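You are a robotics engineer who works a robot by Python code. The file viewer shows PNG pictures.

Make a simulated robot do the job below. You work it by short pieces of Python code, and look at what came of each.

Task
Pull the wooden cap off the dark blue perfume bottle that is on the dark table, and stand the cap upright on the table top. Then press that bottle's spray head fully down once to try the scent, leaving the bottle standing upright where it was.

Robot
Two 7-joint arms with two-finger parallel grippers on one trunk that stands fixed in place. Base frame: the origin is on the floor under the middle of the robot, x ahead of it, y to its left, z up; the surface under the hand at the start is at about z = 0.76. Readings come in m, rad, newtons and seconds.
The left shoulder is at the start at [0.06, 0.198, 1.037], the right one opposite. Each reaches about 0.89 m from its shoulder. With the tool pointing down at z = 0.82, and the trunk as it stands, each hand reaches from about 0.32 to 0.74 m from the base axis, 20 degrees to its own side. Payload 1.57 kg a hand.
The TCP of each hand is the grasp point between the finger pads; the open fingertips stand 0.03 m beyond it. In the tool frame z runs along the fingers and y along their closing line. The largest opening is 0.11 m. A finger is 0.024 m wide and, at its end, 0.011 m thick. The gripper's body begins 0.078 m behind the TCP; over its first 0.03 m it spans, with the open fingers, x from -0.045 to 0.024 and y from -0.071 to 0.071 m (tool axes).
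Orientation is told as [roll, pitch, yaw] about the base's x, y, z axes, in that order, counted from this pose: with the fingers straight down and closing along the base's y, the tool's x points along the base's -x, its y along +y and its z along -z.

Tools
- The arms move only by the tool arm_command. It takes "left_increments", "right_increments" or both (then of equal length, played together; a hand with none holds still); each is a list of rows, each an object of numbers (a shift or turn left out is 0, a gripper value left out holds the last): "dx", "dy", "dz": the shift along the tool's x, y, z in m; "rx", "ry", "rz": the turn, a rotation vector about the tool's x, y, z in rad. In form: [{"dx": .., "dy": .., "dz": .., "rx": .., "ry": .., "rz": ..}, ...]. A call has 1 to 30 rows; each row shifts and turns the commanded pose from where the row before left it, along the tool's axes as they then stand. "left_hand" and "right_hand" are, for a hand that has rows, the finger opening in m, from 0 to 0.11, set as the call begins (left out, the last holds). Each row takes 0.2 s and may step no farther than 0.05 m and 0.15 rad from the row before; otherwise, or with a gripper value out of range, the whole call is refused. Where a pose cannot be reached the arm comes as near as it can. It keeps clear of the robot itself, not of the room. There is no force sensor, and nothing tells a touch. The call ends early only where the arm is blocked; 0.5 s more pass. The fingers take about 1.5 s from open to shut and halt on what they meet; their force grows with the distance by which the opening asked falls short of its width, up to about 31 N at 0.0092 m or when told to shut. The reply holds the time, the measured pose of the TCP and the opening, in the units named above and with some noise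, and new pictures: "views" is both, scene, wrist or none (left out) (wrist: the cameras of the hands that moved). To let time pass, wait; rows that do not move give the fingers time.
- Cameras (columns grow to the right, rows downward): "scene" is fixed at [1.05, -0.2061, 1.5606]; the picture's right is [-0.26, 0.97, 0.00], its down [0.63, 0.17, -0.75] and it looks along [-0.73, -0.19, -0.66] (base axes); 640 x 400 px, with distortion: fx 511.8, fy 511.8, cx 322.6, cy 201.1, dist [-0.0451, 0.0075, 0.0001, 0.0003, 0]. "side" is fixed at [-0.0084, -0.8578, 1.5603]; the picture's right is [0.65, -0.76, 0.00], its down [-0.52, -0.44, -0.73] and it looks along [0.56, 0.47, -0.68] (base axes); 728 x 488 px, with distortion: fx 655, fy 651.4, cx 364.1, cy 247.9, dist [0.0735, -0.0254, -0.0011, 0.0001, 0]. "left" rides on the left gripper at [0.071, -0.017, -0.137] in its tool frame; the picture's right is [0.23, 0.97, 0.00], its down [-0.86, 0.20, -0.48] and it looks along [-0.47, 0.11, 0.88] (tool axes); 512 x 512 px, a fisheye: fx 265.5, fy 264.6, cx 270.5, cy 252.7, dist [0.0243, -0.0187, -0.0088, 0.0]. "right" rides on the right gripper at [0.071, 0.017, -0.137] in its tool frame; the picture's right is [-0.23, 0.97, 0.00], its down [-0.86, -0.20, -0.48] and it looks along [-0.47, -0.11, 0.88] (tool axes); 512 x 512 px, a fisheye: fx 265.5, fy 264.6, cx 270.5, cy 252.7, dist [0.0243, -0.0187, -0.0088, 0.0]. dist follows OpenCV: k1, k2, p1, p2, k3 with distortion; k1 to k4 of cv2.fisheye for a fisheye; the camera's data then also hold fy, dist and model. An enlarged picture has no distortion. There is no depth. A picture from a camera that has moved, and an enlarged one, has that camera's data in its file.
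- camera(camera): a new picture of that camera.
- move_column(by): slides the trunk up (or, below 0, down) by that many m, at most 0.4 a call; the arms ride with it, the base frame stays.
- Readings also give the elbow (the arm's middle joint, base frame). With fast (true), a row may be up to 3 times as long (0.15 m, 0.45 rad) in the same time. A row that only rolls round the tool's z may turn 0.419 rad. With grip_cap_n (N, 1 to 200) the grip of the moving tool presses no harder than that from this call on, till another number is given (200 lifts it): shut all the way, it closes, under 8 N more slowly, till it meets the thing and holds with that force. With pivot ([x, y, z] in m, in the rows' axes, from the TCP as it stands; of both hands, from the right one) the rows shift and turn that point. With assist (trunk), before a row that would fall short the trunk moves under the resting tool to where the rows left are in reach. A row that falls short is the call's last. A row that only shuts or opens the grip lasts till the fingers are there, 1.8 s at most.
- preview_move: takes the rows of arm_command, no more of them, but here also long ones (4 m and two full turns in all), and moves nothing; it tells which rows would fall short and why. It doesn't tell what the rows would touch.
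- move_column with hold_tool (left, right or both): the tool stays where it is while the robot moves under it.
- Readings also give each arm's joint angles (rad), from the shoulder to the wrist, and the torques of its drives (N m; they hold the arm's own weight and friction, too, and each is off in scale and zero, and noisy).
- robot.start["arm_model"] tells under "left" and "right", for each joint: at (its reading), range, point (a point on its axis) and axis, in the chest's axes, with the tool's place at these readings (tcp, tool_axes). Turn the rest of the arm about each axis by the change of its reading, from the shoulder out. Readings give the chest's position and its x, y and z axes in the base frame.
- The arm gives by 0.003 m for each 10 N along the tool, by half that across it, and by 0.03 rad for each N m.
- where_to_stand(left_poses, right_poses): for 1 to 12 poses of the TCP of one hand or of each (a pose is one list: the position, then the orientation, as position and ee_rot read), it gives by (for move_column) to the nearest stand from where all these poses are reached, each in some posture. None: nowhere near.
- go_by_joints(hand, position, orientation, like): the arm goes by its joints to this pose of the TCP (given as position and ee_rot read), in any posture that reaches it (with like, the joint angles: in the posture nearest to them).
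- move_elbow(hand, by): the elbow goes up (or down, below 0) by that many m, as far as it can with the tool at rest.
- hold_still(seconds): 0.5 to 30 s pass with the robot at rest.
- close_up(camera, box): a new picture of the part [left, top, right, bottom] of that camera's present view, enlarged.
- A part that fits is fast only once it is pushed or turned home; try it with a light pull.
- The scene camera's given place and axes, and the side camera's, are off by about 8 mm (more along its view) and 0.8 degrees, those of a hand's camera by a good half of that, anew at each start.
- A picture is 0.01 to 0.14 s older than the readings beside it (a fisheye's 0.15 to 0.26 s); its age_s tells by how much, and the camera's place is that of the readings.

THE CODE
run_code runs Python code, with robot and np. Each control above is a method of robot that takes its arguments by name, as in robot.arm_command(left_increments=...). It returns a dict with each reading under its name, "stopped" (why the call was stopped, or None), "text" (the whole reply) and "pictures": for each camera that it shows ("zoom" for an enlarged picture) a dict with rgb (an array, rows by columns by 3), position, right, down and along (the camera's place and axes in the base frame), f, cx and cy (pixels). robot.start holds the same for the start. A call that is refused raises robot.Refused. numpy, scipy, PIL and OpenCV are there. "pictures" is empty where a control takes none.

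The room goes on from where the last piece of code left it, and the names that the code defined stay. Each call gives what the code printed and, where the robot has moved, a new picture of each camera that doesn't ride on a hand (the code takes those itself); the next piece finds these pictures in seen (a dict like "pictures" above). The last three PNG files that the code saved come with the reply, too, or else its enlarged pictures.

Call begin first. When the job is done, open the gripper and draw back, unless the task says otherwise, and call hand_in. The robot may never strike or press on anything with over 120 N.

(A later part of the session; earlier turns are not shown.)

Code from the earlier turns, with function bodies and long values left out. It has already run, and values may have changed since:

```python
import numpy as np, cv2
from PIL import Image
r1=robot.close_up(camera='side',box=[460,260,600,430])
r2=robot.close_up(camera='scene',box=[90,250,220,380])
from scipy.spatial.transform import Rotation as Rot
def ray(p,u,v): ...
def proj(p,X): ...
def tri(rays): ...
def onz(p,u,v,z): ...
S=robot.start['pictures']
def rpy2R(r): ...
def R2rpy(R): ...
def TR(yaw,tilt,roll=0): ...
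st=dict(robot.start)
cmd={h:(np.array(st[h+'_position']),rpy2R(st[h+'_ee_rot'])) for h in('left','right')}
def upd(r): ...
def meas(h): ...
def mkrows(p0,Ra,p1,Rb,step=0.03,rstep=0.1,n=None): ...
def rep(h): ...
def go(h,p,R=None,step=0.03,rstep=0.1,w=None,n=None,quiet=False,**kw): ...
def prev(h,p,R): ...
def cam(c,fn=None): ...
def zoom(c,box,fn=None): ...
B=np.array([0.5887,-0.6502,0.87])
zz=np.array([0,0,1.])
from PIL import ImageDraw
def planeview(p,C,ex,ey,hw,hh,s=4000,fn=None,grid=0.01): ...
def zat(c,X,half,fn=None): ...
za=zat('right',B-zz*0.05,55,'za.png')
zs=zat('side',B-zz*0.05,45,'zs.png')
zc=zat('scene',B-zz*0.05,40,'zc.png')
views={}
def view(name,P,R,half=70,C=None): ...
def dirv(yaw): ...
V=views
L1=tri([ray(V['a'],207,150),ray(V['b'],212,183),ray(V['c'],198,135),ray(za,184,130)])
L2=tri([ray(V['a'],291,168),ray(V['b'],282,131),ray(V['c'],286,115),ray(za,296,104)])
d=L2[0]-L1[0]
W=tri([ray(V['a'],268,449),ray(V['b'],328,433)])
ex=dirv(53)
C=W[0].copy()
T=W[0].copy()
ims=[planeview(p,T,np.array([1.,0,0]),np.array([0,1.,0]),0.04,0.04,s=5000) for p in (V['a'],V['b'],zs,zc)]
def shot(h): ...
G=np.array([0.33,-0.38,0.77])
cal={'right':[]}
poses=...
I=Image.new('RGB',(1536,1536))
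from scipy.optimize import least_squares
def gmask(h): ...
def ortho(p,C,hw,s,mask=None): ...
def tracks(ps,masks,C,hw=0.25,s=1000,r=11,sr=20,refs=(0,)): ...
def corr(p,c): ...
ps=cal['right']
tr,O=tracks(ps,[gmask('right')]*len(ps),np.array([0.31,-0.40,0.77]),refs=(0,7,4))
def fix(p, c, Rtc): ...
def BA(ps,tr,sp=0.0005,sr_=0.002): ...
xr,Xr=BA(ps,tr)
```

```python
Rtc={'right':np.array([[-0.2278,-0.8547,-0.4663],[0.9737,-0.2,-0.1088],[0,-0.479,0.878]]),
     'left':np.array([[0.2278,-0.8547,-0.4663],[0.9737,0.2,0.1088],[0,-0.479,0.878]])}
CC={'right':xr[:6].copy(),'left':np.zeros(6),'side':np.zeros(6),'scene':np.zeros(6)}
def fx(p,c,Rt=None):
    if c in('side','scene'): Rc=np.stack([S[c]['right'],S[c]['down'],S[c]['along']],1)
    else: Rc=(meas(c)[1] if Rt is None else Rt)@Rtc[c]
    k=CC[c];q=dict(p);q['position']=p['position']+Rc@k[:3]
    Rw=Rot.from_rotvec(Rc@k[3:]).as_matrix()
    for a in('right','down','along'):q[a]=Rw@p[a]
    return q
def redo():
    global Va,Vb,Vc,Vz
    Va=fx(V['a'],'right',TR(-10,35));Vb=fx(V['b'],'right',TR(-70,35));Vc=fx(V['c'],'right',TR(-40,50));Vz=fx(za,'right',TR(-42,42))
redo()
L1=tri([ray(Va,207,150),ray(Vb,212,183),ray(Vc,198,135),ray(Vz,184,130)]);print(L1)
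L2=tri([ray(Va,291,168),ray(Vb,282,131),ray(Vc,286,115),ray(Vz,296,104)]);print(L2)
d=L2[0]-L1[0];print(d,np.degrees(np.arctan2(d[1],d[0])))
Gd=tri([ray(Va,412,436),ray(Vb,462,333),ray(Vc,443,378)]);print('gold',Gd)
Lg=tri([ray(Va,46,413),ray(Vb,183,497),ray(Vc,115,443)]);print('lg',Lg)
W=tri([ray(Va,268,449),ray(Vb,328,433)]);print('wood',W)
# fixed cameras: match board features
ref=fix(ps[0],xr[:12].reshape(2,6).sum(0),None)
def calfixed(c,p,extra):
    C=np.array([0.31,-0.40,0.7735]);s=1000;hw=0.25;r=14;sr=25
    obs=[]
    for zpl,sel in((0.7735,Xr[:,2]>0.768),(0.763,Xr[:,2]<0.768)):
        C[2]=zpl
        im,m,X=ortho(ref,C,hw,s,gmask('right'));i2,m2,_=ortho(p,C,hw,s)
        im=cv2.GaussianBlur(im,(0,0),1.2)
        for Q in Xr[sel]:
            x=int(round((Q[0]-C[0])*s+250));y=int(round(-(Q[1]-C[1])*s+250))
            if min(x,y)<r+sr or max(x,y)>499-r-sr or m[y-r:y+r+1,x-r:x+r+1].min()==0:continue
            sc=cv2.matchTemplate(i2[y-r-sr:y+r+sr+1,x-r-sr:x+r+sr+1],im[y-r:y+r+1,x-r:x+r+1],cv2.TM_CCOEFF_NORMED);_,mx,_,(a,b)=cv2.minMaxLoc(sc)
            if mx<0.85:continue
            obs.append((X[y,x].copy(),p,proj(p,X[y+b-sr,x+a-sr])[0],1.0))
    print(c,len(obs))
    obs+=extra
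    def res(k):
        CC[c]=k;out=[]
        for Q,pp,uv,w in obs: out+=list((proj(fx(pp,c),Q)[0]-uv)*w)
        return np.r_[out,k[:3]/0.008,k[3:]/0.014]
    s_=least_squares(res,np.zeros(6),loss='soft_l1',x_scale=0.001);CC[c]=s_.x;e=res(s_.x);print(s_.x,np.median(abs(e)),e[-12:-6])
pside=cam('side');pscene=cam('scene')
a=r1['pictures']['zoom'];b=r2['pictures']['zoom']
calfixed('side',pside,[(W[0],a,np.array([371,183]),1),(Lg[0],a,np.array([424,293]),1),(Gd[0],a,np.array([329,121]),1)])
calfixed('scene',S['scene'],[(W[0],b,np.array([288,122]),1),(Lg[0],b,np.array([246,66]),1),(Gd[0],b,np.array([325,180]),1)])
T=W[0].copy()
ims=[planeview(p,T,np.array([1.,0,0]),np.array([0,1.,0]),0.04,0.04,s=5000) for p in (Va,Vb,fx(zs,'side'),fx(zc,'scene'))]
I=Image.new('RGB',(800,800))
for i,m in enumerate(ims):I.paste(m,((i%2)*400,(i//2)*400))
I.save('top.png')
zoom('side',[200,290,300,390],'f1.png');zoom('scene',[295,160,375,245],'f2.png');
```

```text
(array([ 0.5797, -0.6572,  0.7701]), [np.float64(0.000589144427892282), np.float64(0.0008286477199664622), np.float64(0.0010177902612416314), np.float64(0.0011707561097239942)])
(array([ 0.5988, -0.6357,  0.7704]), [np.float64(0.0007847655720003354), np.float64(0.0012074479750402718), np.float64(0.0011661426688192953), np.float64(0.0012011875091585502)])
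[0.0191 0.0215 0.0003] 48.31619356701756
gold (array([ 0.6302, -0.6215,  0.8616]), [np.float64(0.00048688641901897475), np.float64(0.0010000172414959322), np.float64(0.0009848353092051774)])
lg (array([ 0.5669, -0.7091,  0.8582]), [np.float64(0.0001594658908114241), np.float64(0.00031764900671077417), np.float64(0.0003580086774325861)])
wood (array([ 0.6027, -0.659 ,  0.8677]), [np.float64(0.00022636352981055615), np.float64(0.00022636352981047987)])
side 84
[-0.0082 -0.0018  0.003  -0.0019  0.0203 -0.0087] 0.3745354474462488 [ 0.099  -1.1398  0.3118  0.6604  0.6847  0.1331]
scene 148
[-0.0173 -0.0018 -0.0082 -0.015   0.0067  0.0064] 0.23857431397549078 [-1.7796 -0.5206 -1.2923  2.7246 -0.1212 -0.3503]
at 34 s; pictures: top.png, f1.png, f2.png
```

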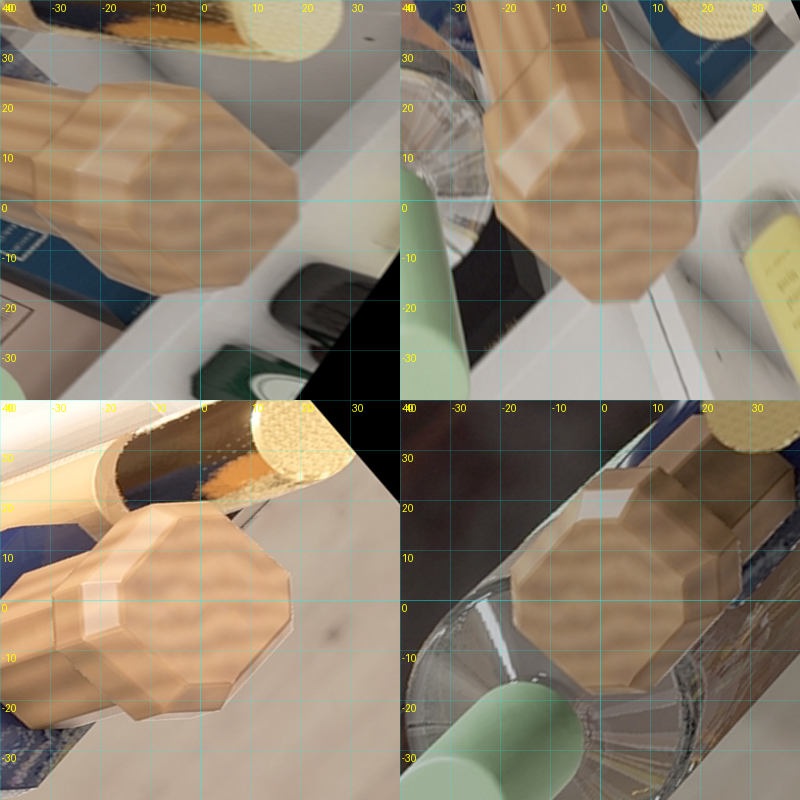

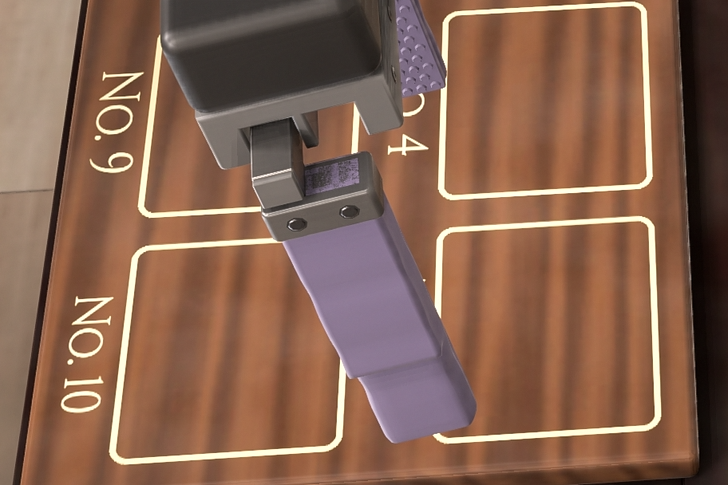

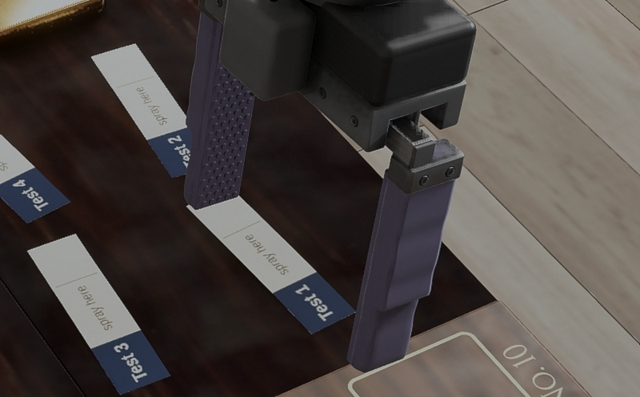

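```python
def Z(c,X,half):
    p=fx(cam(c),c);q=proj(p,X)[0];H,Wd=p['rgb'].shape[:2]
    q=np.clip(q,[half,half],[Wd-half,H-half])
    return fx(zoom(c,[q[0]-half,q[1]-half,q[0]+half,q[1]+half]),c)
def boxedges(lo,hi):
    import itertools
    P=np.array(list(itertools.product(*zip(lo,hi))));E=[]
    for i in range(8):
        for j in range(i+1,8):
            if bin(i^j).count('1')==1:E.append((P[i],P[j]))
    return E
def fingers(h,w=None):
    p,R=meas(h);w=st[h+'_grip_width'] if w is None else w;E=[]
    for s in(-1,1):
        E+=[(p+R@a,p+R@b) for a,b in boxedges([-.012,s*w/2,0],[.012,s*(w/2+.011),0.03])]
    return E
def overlay(p,E,fn=None,col=(0,255,0),gam=0.7,sc=1):
    I=Image.fromarray((255*(p['rgb']/255.)**gam).astype(np.uint8))
    if sc!=1:I=I.resize((int(I.width*sc),int(I.height*sc)),Image.BICUBIC)
    d=ImageDraw.Draw(I)
    for a,b in E:
        q=(proj(p,np.array([a,b]))+0.5)*sc-0.5;d.line([tuple(q[0]),tuple(q[1])],fill=col,width=1)
    if fn:I.save(fn)
    return I
def mont(ims,fn,cols=None):
    cols=cols or len(ims);w=max(i.width for i in ims);h=max(i.height for i in ims)
    I=Image.new('RGB',(w*cols,h*((len(ims)+cols-1)//cols)))
    for k,m in enumerate(ims):I.paste(m,((k%cols)*w,(k//cols)*h))
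    I.save(fn)
upd(robot.hold_still(seconds=0.5))
p,R=meas('right')
E=fingers('right')
i1=[overlay(Z('right',p+R@np.array([0,s*0.058,0.015]),45),E) for s in(-1,1)]
i2=[overlay(Z('side',p+R@np.array([0,0,0.015]),55),E),overlay(Z('scene',p+R@np.array([0,0,0.015]),45),E)]
go('right',*cmd['right'],w=0.044,n=8)
p,R=meas('right');E=fingers('right')
i1.append(overlay(Z('right',p+R@np.array([0,0,0.015]),70),E))
mont(i1,'f1.png');mont(i2,'f2.png')
```

```text
right pos [ 0.3394 -0.3889  0.8897] err [-0.0006 -0.0005 -0.0003] rerr [-0.0017  0.0087 -0.0021] w 0.0442 q [1.372, -0.271, 0.836, 2.368, -0.227, 0.616, 0.321] tq [-2.21, -4.98, 1.31, -5.92, 0.07, -0.14, 0.0] stopped None
at 38 s; pictures: scene, side, f1.png, f2.png
```

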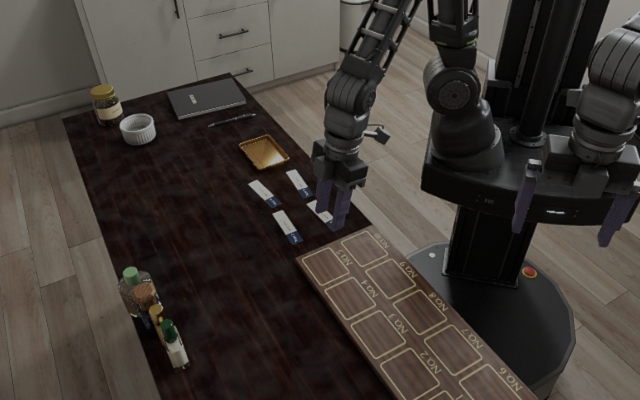

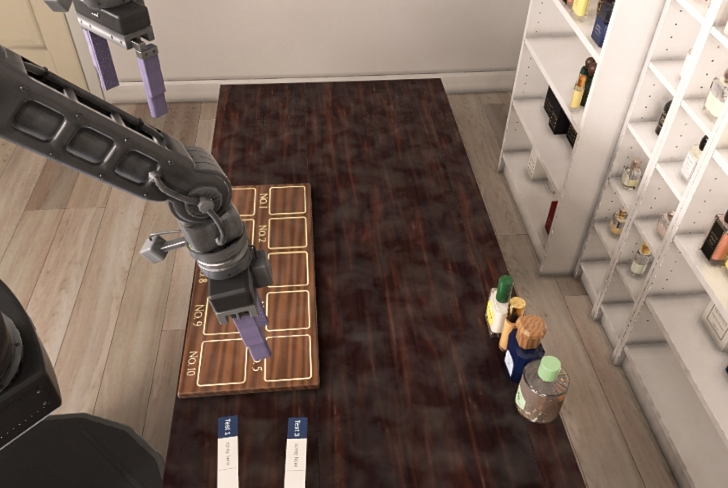

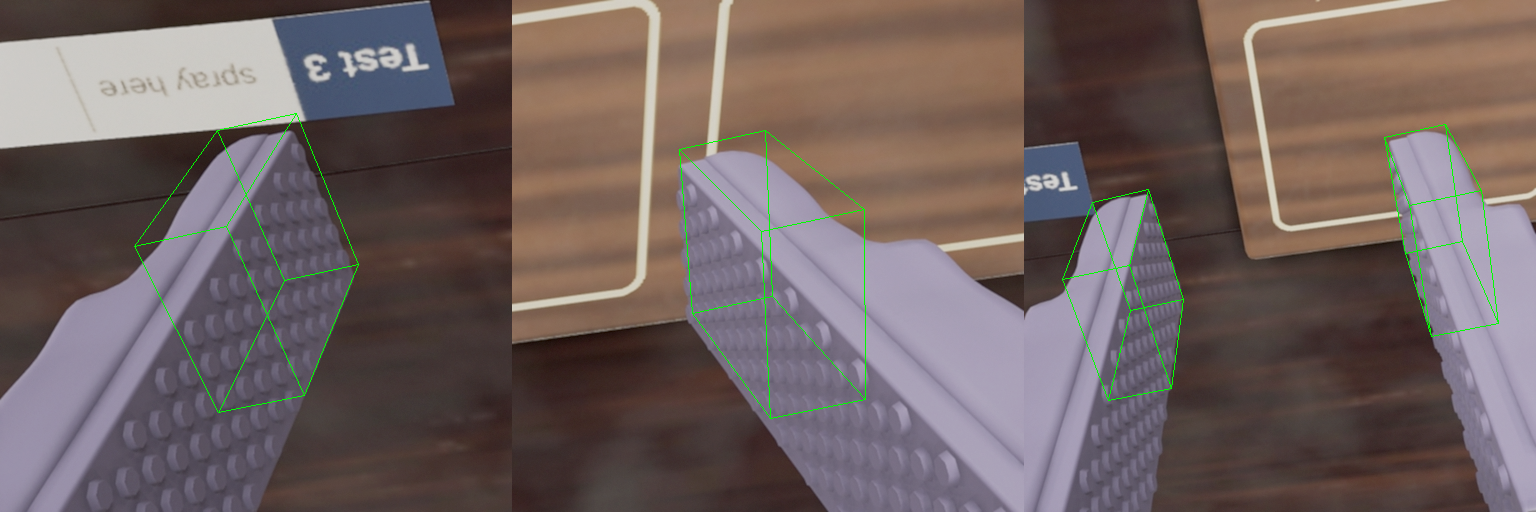

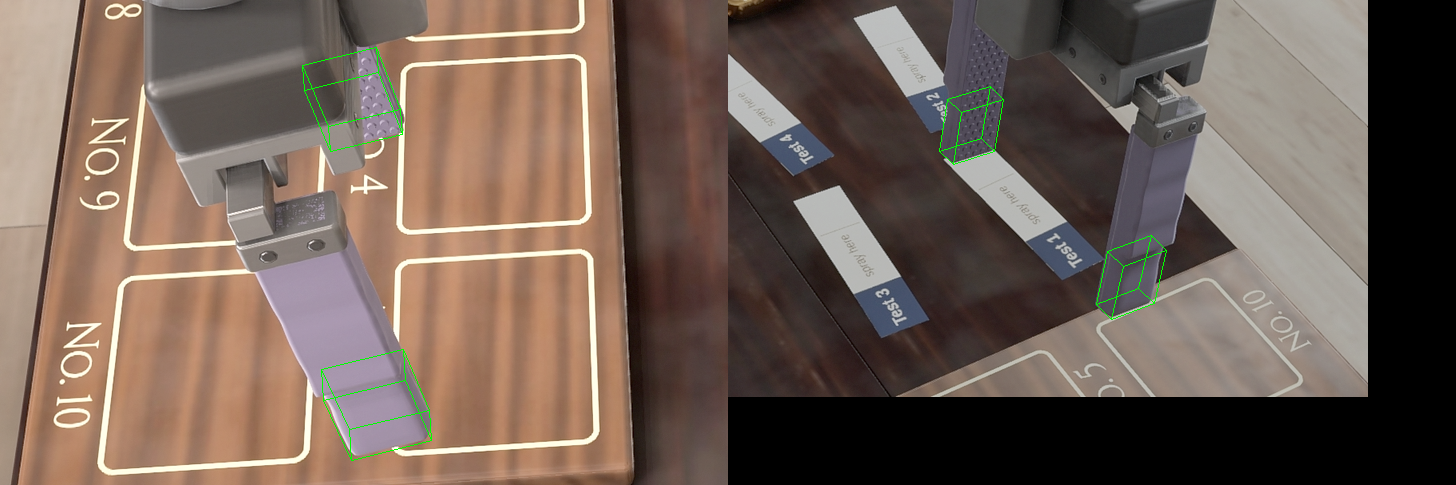

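```python
YB=-41.8
B=np.array([0.6033,-0.6593,0.867])
Rg=TR(YB,36)
Cc=B-zz*0.0085
Pg=Cc-Rg[:,2]*0.018
go('right',cmd['right'][0]+zz*0.05,quiet=True)
prev('right',Pg+zz*0.05,Rg)
go('right',Pg+zz*0.06-dirv(YB)*0.05,Rg,w=0.046)
prev('right',Pg,Rg)
go('right',Pg+zz*0.035,Rg,step=0.01)
def octo(C,yaw,a,b,ch):
    n=dirv(yaw);u=dirv(yaw+90)
    pts=[(a,b-ch),(a-ch,b),(-a+ch,b),(-a,b-ch),(-a,-b+ch),(-a+ch,-b),(a-ch,-b),(a,-b+ch)]
    P=[C+n*x+u*y for x,y in pts]
    return [(P[i],P[(i+1)%8]) for i in range(8)]
def capmodel(B,yaw):
    return octo(B,yaw,.0155,.0155,.0075)+octo(B-zz*.005,yaw,.019,.019,.009)+octo(B-zz*.0135,yaw,.019,.019,.009)+octo(B-zz*.039,yaw,.0148,.0148,.007)
robot.hold_still(seconds=0.5)
def look(X,E,fn='look.png',hr=65,hs=45,hc=40):
    global LK
    LK=[Z('right',X,hr),Z('side',X,hs),Z('scene',X,hc)]
    overlay(LK[0],E,sc=1.6).save('w_'+fn)
    mont([overlay(q,E) for q in LK[1:]],fn)
look(B-zz*0.01,capmodel(B,YB)+fingers('right'))
```

```text
every row is in reach
right pos [ 0.5586 -0.6189  0.9331] err [0.0005 0.     0.    ] rerr [-0.0014  0.007   0.0044] w 0.046 q [1.196, 0.483, 0.798, 1.52, -1.173, 0.67, 0.778] tq [-4.12, -15.32, 6.31, -6.25, -0.17, -0.41, -0.03] stopped None
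every row is in reach
right pos [ 0.5937 -0.6505  0.9068] err [-0.0017  0.0017 -0.0013] rerr [-0.0001  0.0085  0.0045] w 0.046 q [1.105, 0.684, 0.782, 1.267, -1.222, 0.735, 0.689] tq [-5.01, -17.39, 6.49, -5.92, -0.31, -0.47, -0.01] stopped None
at 44 s; pictures: scene, side, w_look.png, look.png
```

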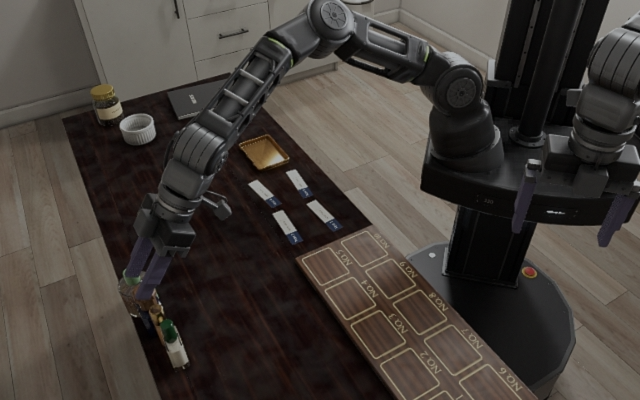

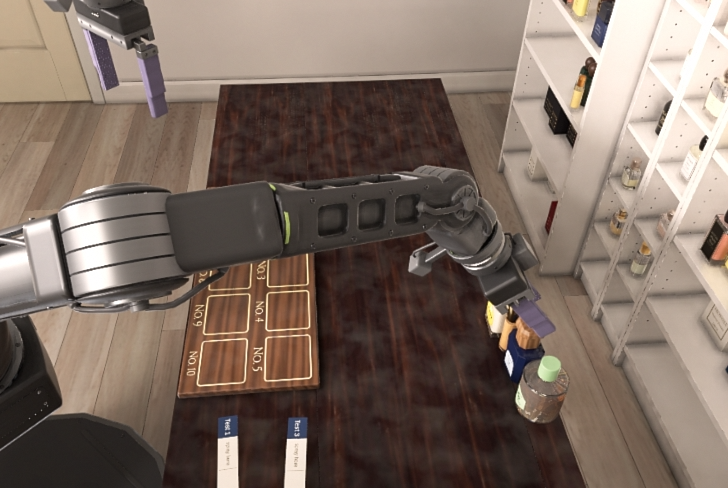

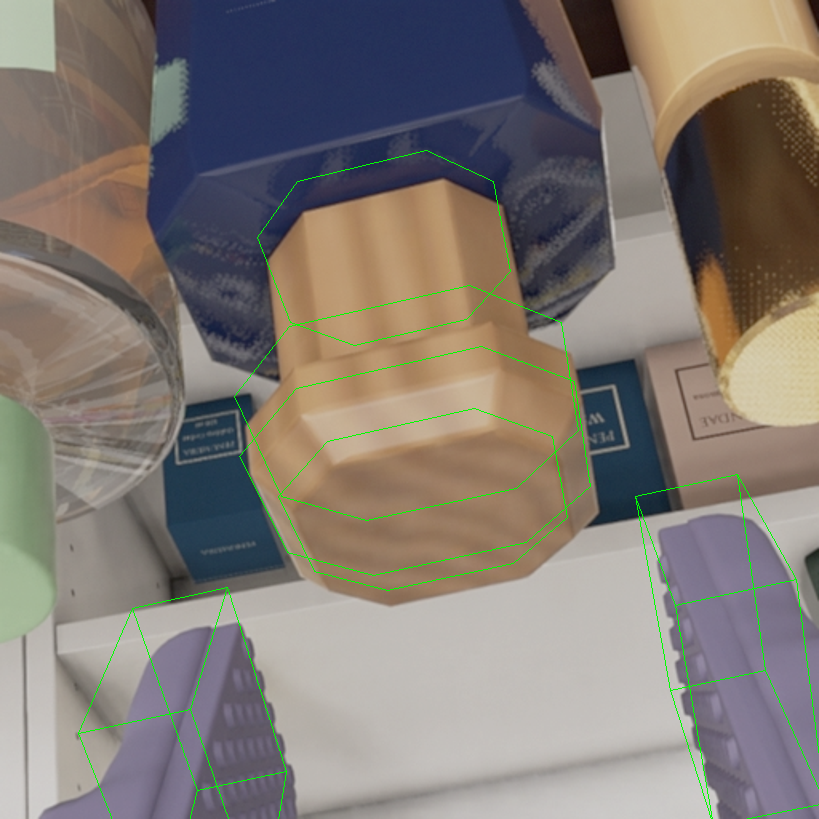

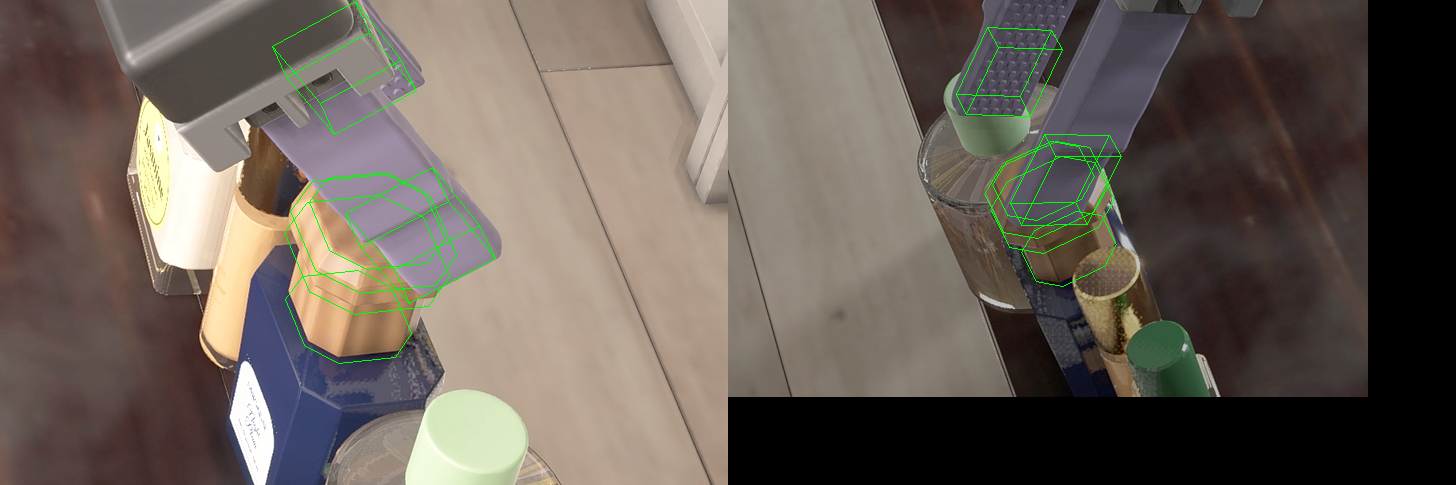

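```python
A=[]
for i in range(6):
    r=upd(robot.hold_still(seconds=0.5));A.append(np.r_[r['right_position'],r['right_ee_rot']])
A=np.array(A);print(A.mean(0),A.std(0),cmd['right'][0],R2rpy(cmd['right'][1]))
for i in range(3):
    r=robot.camera(camera='right');p=r['pictures']['right'];print(p['position'],p['right'],p['along'])
print(r.keys())
for i in range(3):
    p=zoom('right',[200,150,330,280]);print(p['position'],p['right'],p['along'],p['f'],p['cx'],p['cy'])
```

```text
[ 0.5949 -0.6526  0.9082 -0.007  -0.624  -0.721 ] [0. 0. 0. 0. 0. 0.] [ 0.5954 -0.6522  0.9081] [ 0.     -0.6283 -0.7295]
[ 0.5041 -0.5478  0.9772] [0.7838 0.6077 0.1279] [ 0.5943 -0.6742 -0.4385]
[ 0.5041 -0.5478  0.9772] [0.7838 0.6077 0.1279] [ 0.5943 -0.6742 -0.4385]
[ 0.5041 -0.5478  0.9772] [0.7838 0.6077 0.1279] [ 0.5943 -0.6742 -0.4385]
dict_keys(['stopped', 'text', 'taken', 'pictures'])
[ 0.5041 -0.5478  0.9772] [0.7838 0.6077 0.1279] [ 0.5943 -0.6742 -0.4385] 974.7 278.3 407.7
[ 0.5041 -0.5478  0.9772] [0.7838 0.6077 0.1279] [ 0.5943 -0.6742 -0.4385] 974.7 278.3 407.7
[ 0.5041 -0.5478  0.9772] [0.7838 0.6077 0.1279] [ 0.5943 -0.6742 -0.4385] 974.7 278.3 407.7
at 47 s; pictures: scene, side, 114_zoom.png, 115_zoom.png, 116_zoom.png
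```

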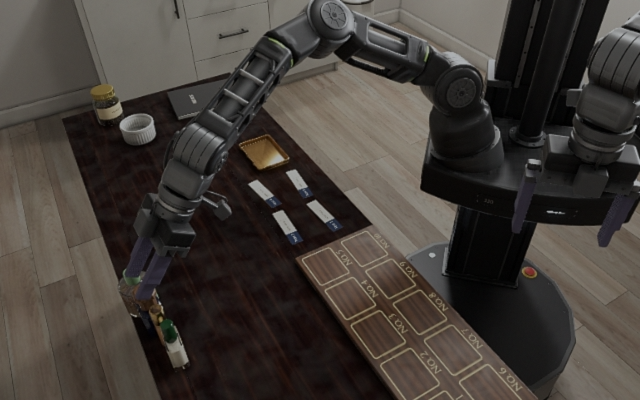

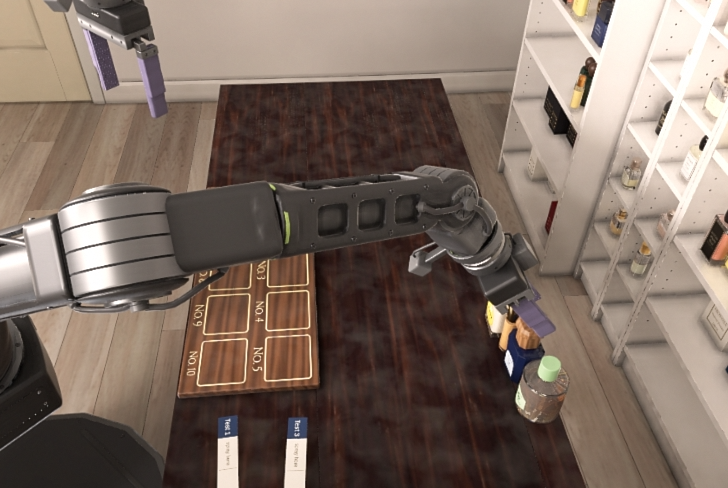

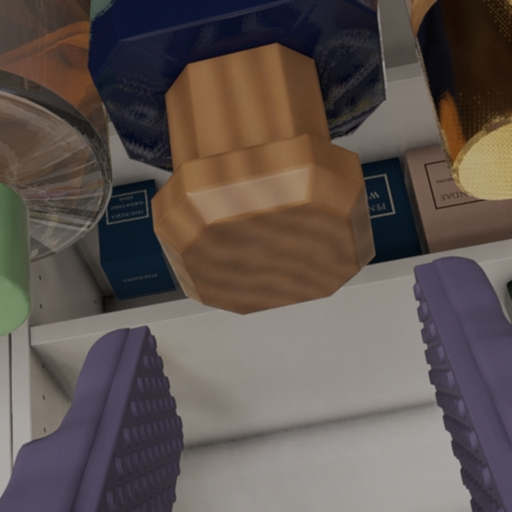

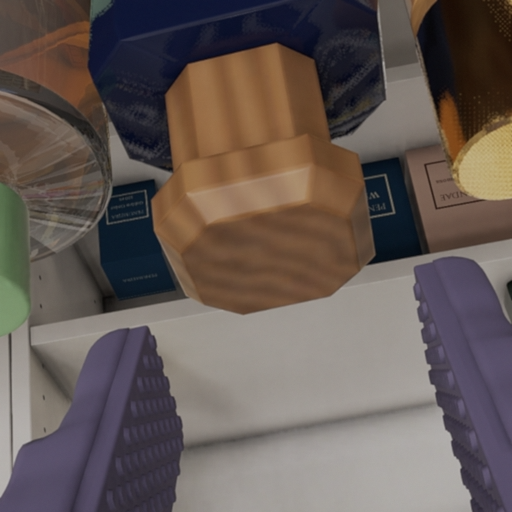

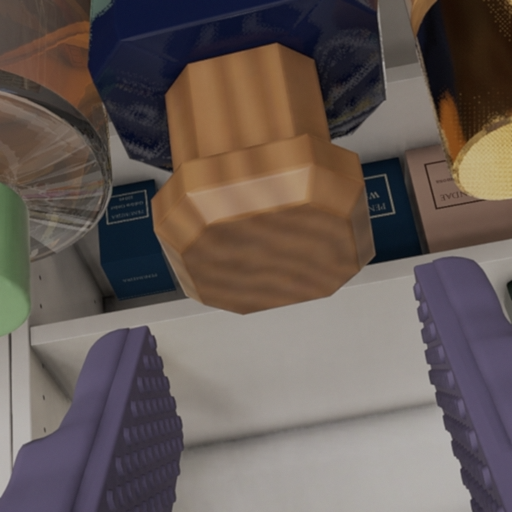

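```python
Vd=fx(p,'right')
c1=tri([ray(Va,243,315),ray(Vb,259,330),ray(Vc,250,313),ray(Vz,247,345),ray(Vd,187,64)]);print(c1)
c2=tri([ray(Va,298,322),ray(Vb,303,299),ray(Vc,307,302),ray(Vz,317,331),ray(Vd,276,43)]);print(c2)
m=(c1[0]+c2[0])/2;print(m,(m-B)@dirv(YB),(m-B)@dirv(YB+90),np.linalg.norm(c1[0]-c2[0]))
ims=[planeview(q,B+zz*dz,dirv(YB-90),dirv(YB),0.03,0.03,s=6000) for dz in (0,0.002) for q in (Va,Vb,Vd,fx(zs,'side'))]
mont(ims,'top.png',4)
planeview(Vd,B-zz*0.03,dirv(YB-90),zz,0.06,0.05,s=6000,fn='pd.png')
```

```text
(array([ 0.5875, -0.6565,  0.8313]), [np.float64(0.0006258975863015248), np.float64(0.0011100349656530861), np.float64(0.0012078333706173191), np.float64(0.0009082342828252206), np.float64(0.0007031764055990894)])
(array([ 0.5981, -0.643 ,  0.832 ]), [np.float64(0.0004588412115352098), np.float64(0.0007409545068377783), np.float64(0.001594501754008013), np.float64(0.0012286224445161424), np.float64(0.0008049464920641222)])
[ 0.5928 -0.6497  0.8316] -0.014196269318311704 0.0001621539517715036 0.017224501109576622
at 47 s; pictures: top.png, pd.png
```

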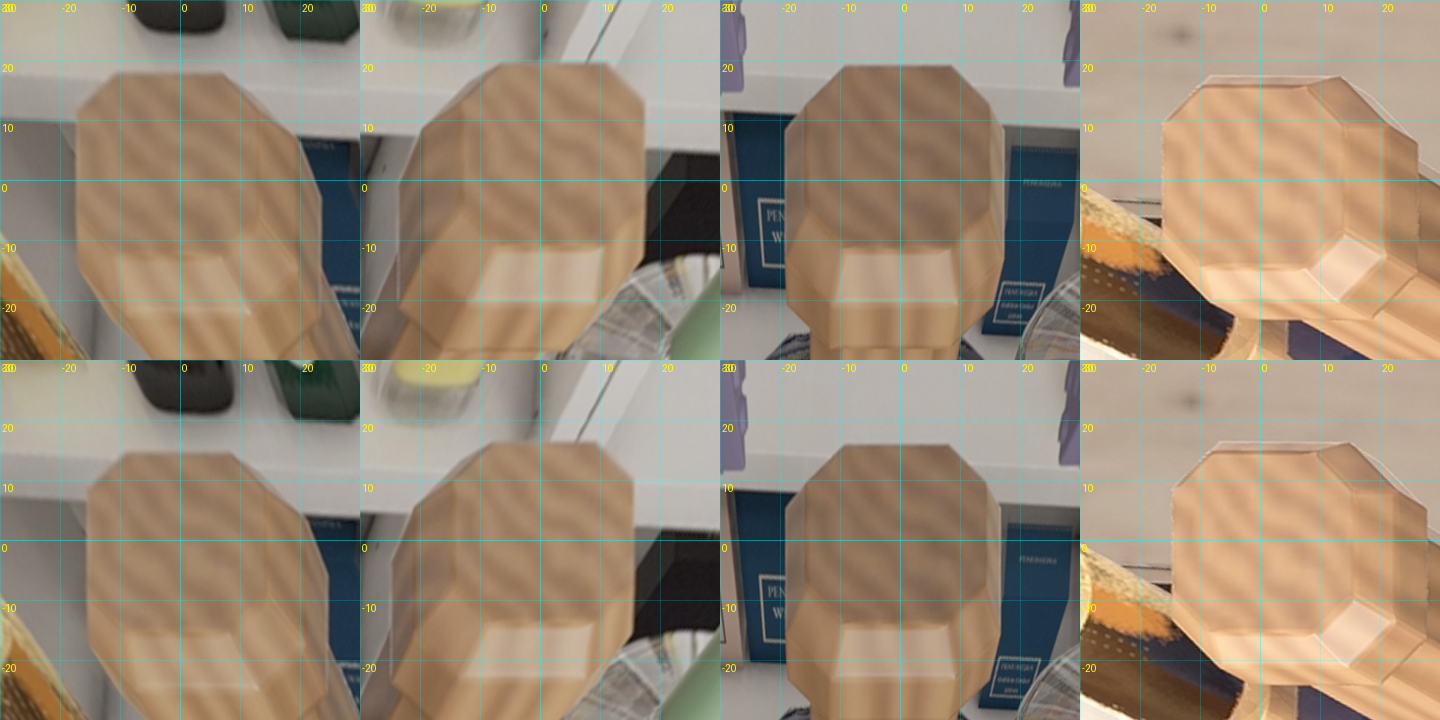

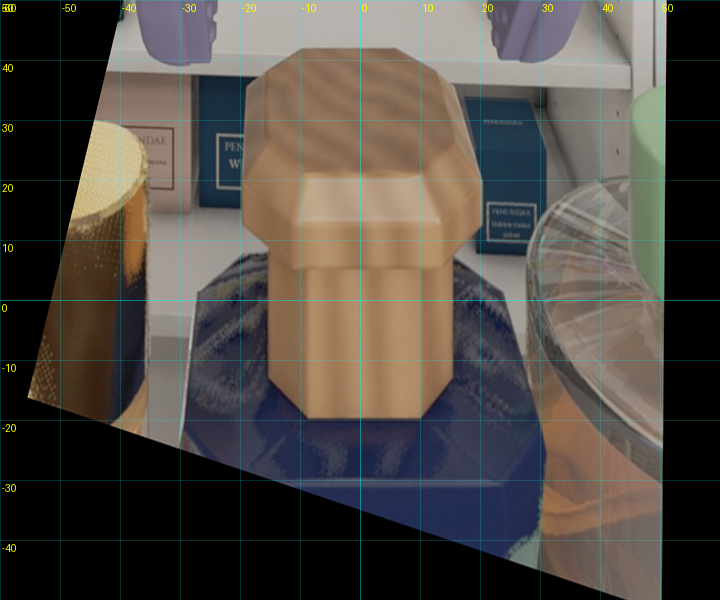

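```python
B=np.array([0.6042,-0.6595,0.869]);B0=B.copy()
def capmodel(B,yaw):
    return octo(B,yaw,.015,.015,.006)+octo(B-zz*.004,yaw,.0185,.0185,.0078)+octo(B-zz*.012,yaw,.0185,.0185,.0078)+octo(B-zz*.0375,yaw,.015,.015,.0064)
def settle(h='right',t=0.8):
    upd(robot.hold_still(seconds=t));rep(h)
Pg=B-zz*0.0085-Rg[:,2]*0.018
go('right',Pg+zz*0.014,Rg,step=0.005,quiet=True);settle()
ref0=[Z('side',B-zz*0.05,45)]
go('right',Pg,Rg,step=0.004,quiet=True);settle()
look(B-zz*0.02,capmodel(B,YB)+fingers('right'),hr=85)
```

```text
right pos [ 0.5966 -0.6525  0.8882] err [ 0.0003 -0.0001 -0.0009] rerr [-0.0027  0.0055  0.0034] w 0.046 q [1.094, 0.71, 0.75, 1.271, -1.248, 0.702, 0.717] tq [-4.51, -17.84, 6.56, -5.33, -0.19, -0.44, 0.0] stopped None
right pos [ 0.5964 -0.6508  0.876 ] err [0.0001 0.0016 0.0009] rerr [-0.0014  0.0057  0.004 ] w 0.046 q [1.089, 0.724, 0.73, 1.279, -1.267, 0.677, 0.74] tq [-4.61, -18.3, 6.77, -5.45, -0.17, -0.5, 0.0] stopped None
at 51 s; pictures: scene, side, w_look.png, look.png
```

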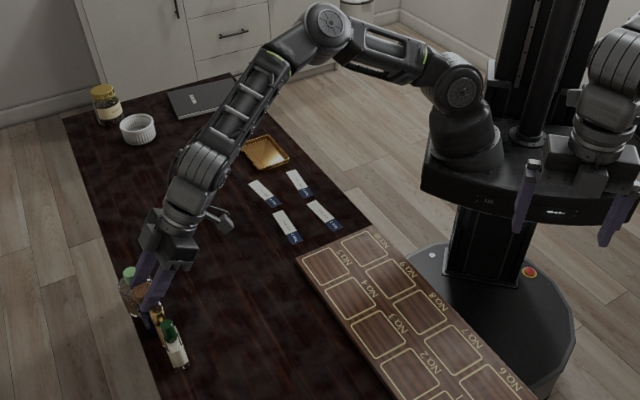

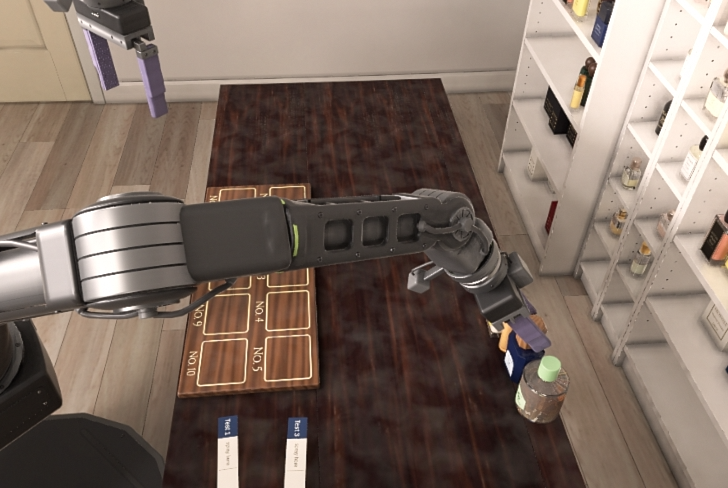

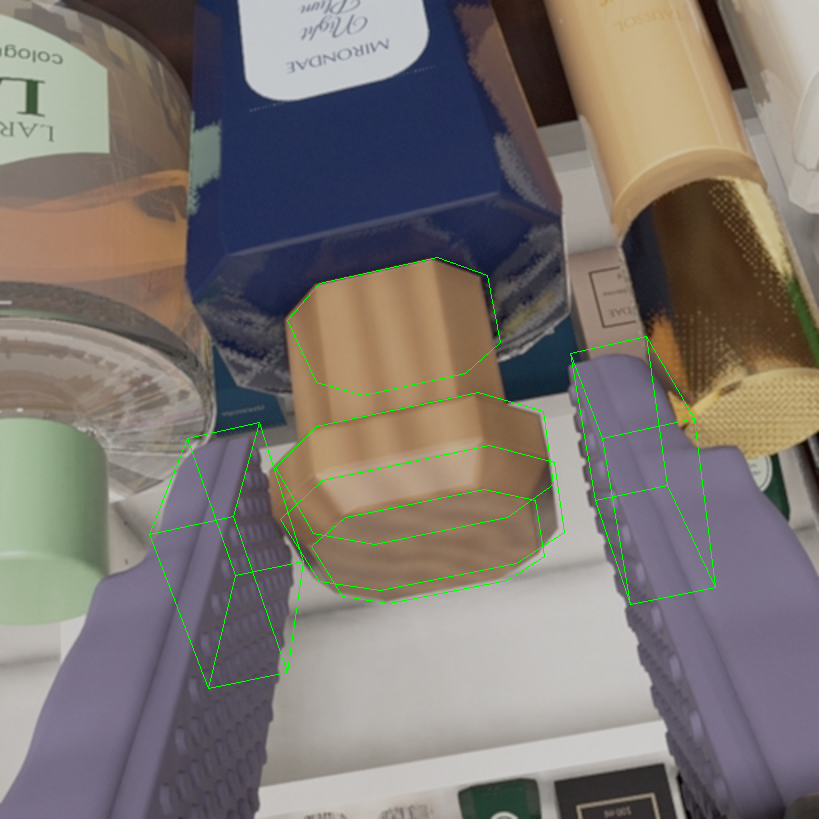

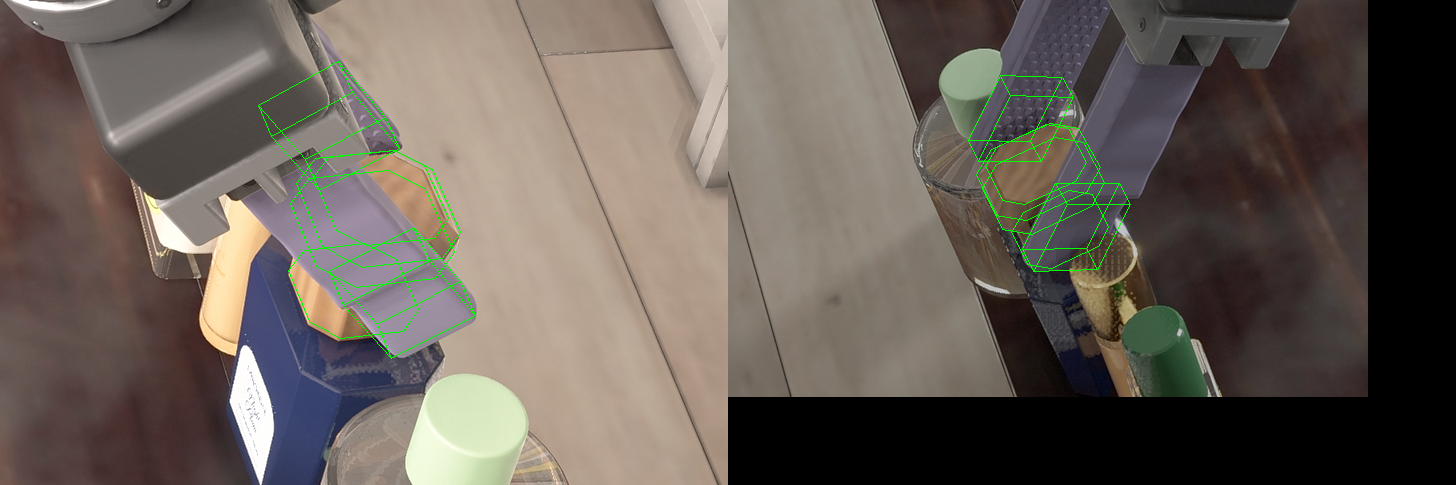

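```python
un=dirv(YB+90);nb=dirv(YB)
Pg=Pg-un*0.0012
go('right',Pg,Rg,n=2,quiet=True);settle()
go('right',Pg,Rg,n=8,w=0.0,grip_cap_n=7,quiet=True);settle()
go('right',Pg,Rg,n=5,w=0.0,grip_cap_n=200,quiet=True);settle()
g0=Z('right',B-zz*0.05,85);s0=Z('side',B-zz*0.05,45)
go('right',Pg+zz*0.007,Rg,n=7,quiet=True);settle()
g1=Z('right',B-zz*0.043,85);s1=Z('side',B-zz*0.05,45)
mont([overlay(g0,[]),overlay(g1,[])],'g.png');mont([overlay(s0,[]),overlay(s1,[])],'s.png')
```

```text
right pos [ 0.5952 -0.6523  0.8748] err [-0.0003  0.001  -0.0003] rerr [-0.0026  0.0068  0.0039] w 0.046 q [1.091, 0.723, 0.728, 1.281, -1.265, 0.675, 0.738] tq [-4.53, -18.21, 6.64, -5.42, -0.2, -0.49, 0.01] stopped None
right pos [ 0.5951 -0.6524  0.8751] err [-0.0004  0.0009  0.    ] rerr [-0.0015  0.0031  0.0042] w 0.0367 q [1.094, 0.721, 0.726, 1.286, -1.265, 0.668, 0.742] tq [-3.52, -17.08, 5.66, -4.96, -0.15, -0.04, 0.0] stopped None
right pos [ 0.5949 -0.6525  0.8752] err [-0.0006  0.0008  0.0001] rerr [-0.0003  0.0021  0.0054] w 0.0359 q [1.096, 0.719, 0.728, 1.286, -1.265, 0.667, 0.738] tq [-3.52, -17.09, 5.55, -4.96, -0.17, -0.04, 0.01] stopped None
right pos [ 0.5955 -0.653   0.8814] err [-0.      0.0003 -0.0007] rerr [-0.0015  0.0031  0.0052] w 0.0359 q [1.094, 0.712, 0.735, 1.279, -1.248, 0.681, 0.724] tq [-4.98, -19.62, 7.32, -6.21, -0.33, -0.74, 0.01] stopped None
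at 61 s; pictures: scene, side, g.png, s.png
```

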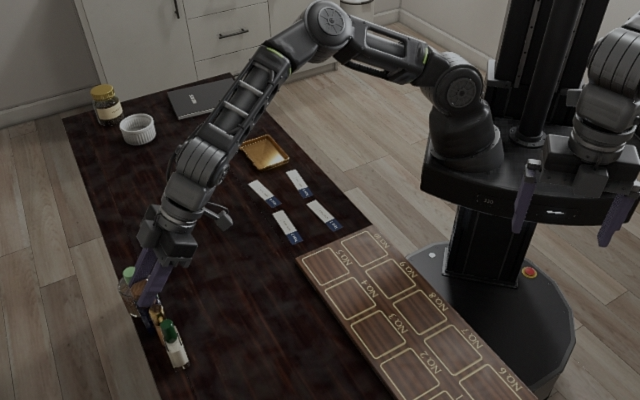

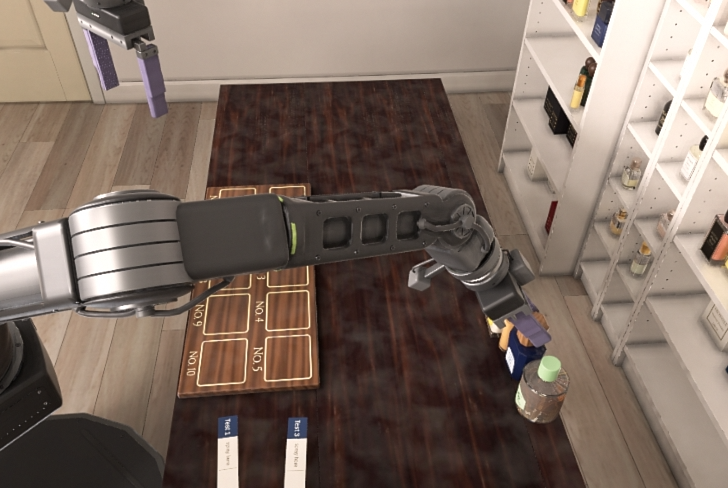

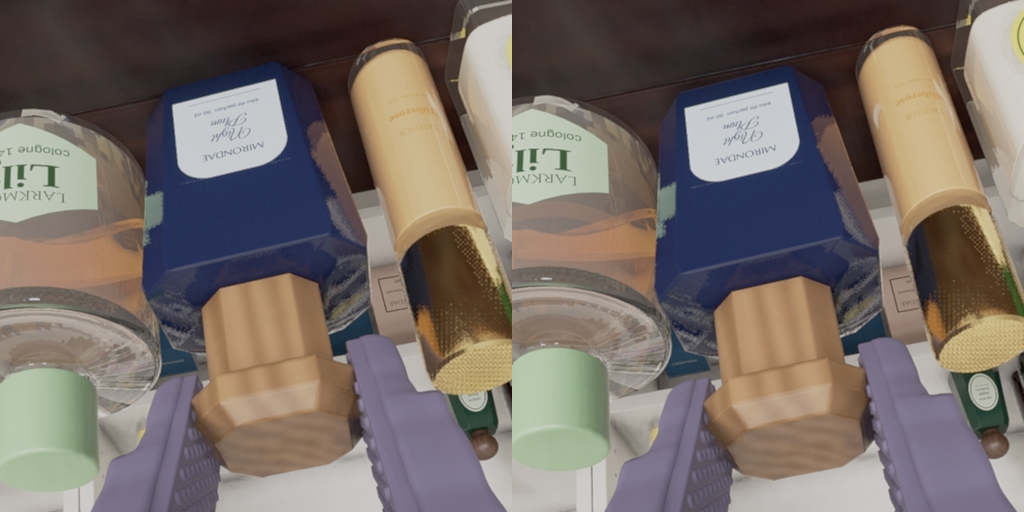

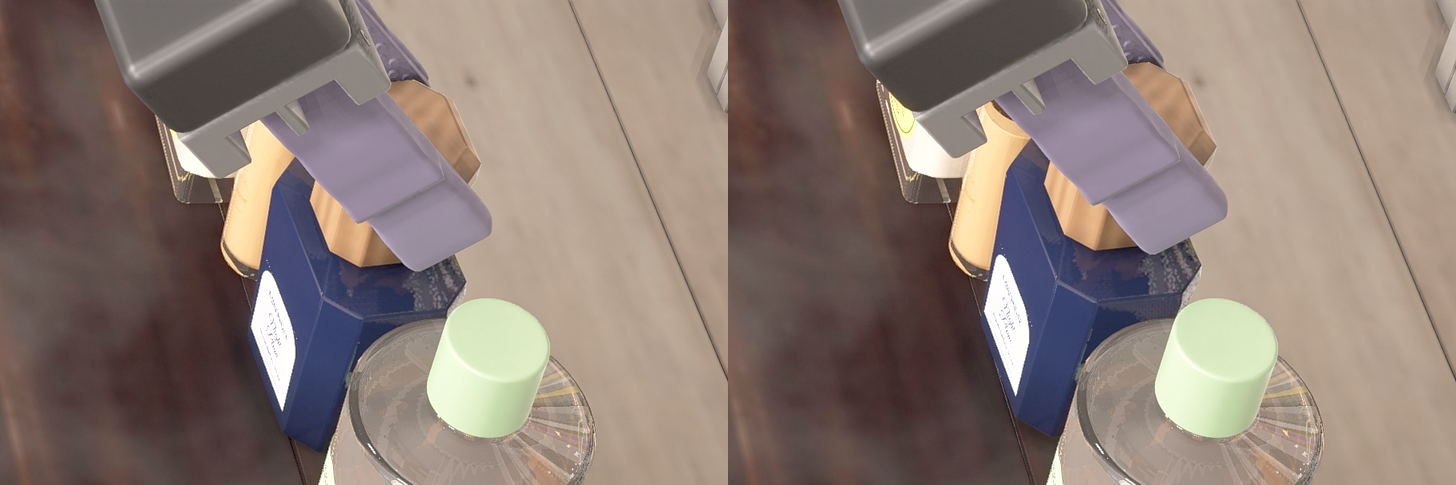

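```python
Pg0=Pg.copy();off=Pg-B0
go('right',Pg+zz*0.009-nb*0.07,Rg,step=0.004,quiet=True);settle()
g1=Z('right',B-zz*0.04-nb*0.07,100)
Q=np.array([0.62,-0.35,0.869])
prev('right',Q+off+zz*0.012,Rg)
print(robot.where_to_stand(left_poses=[list(Q-zz*0.065-nb*0.012)+list(R2rpy(TR(YB,55)))],right_poses=[list(Q+zz*0.06)+list(R2rpy(TR(YB,0)))])['text'])
overlay(g1,[],'g.png')
```

```text
right pos [ 0.5435 -0.6065  0.884 ] err [ 0.0002  0.0002 -0.0001] rerr [-0.0015  0.0031  0.0052] w 0.0359 q [1.194, 0.487, 0.723, 1.651, -1.323, 0.555, 0.958] tq [-4.16, -16.55, 6.69, -6.54, -0.37, -0.52, 0.01] stopped None
every row is in reach
by: 0.0
at 65 s; pictures: scene, side, g.png
```

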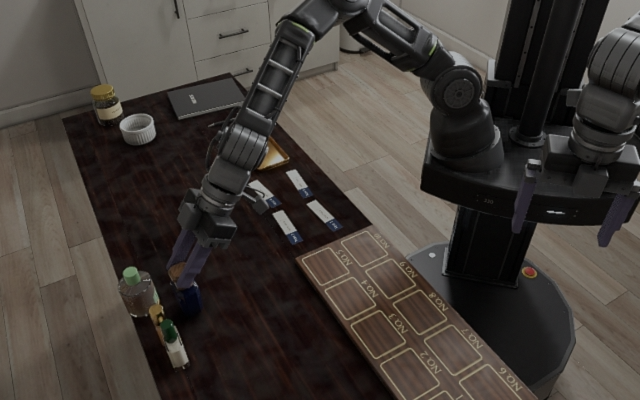

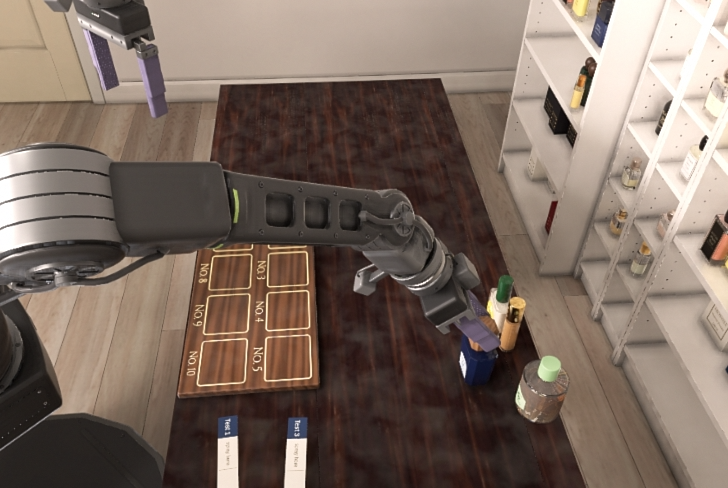

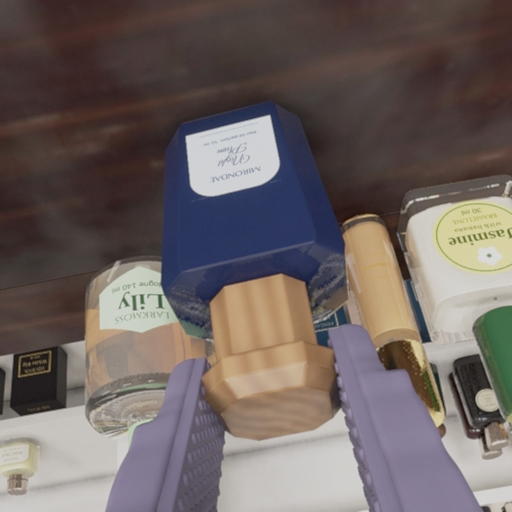

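```python
p1=cmd['right'][0]+zz*0.004
pe=Q+off+zz*0.013
go('right',p1+(pe-p1)*0.5,Rg,step=0.008)
go('right',pe,Rg,step=0.008,quiet=True);settle()
go('right',Q+off+zz*0.003,Rg,step=0.003,quiet=True);settle()
def bodymodel(B,yaw):
    return octo(B-zz*.0425,yaw,.0185,.029,.008)+octo(B-zz*.1065,yaw,.017,.025,.008)
look(Q-zz*0.05,capmodel(Q+zz*.003,YB)+bodymodel(Q+zz*.003,YB)+fingers('right'),hr=100,hs=55,hc=45)
```

```text
right pos [ 0.5768 -0.475   0.8879] err [-0.0005  0.0003 -0.0002] rerr [-0.0015  0.0031  0.0052] w 0.0359 q [0.932, 0.452, 0.7, 1.831, -1.525, 0.712, 1.389] tq [-4.48, -14.76, 6.54, -6.52, -0.59, -0.17, -0.04] stopped None
right pos [ 0.6094 -0.3436  0.8864] err [-0.0019  0.0002 -0.0017] rerr [-0.0015  0.0031  0.0052] w 0.0359 q [0.672, 0.588, 0.752, 1.84, -1.62, 0.981, 1.651] tq [-5.47, -15.11, 7.37, -5.53, -0.8, 0.14, -0.01] stopped None
right pos [ 0.6099 -0.3441  0.878 ] err [-0.0014 -0.0003 -0.0001] rerr [-0.0015  0.0031  0.0052] w 0.0359 q [0.668, 0.602, 0.738, 1.847, -1.644, 0.972, 1.674] tq [-5.51, -15.12, 7.34, -5.38, -0.78, 0.18, -0.02] stopped None
at 76 s; pictures: scene, side, w_look.png, look.png
```

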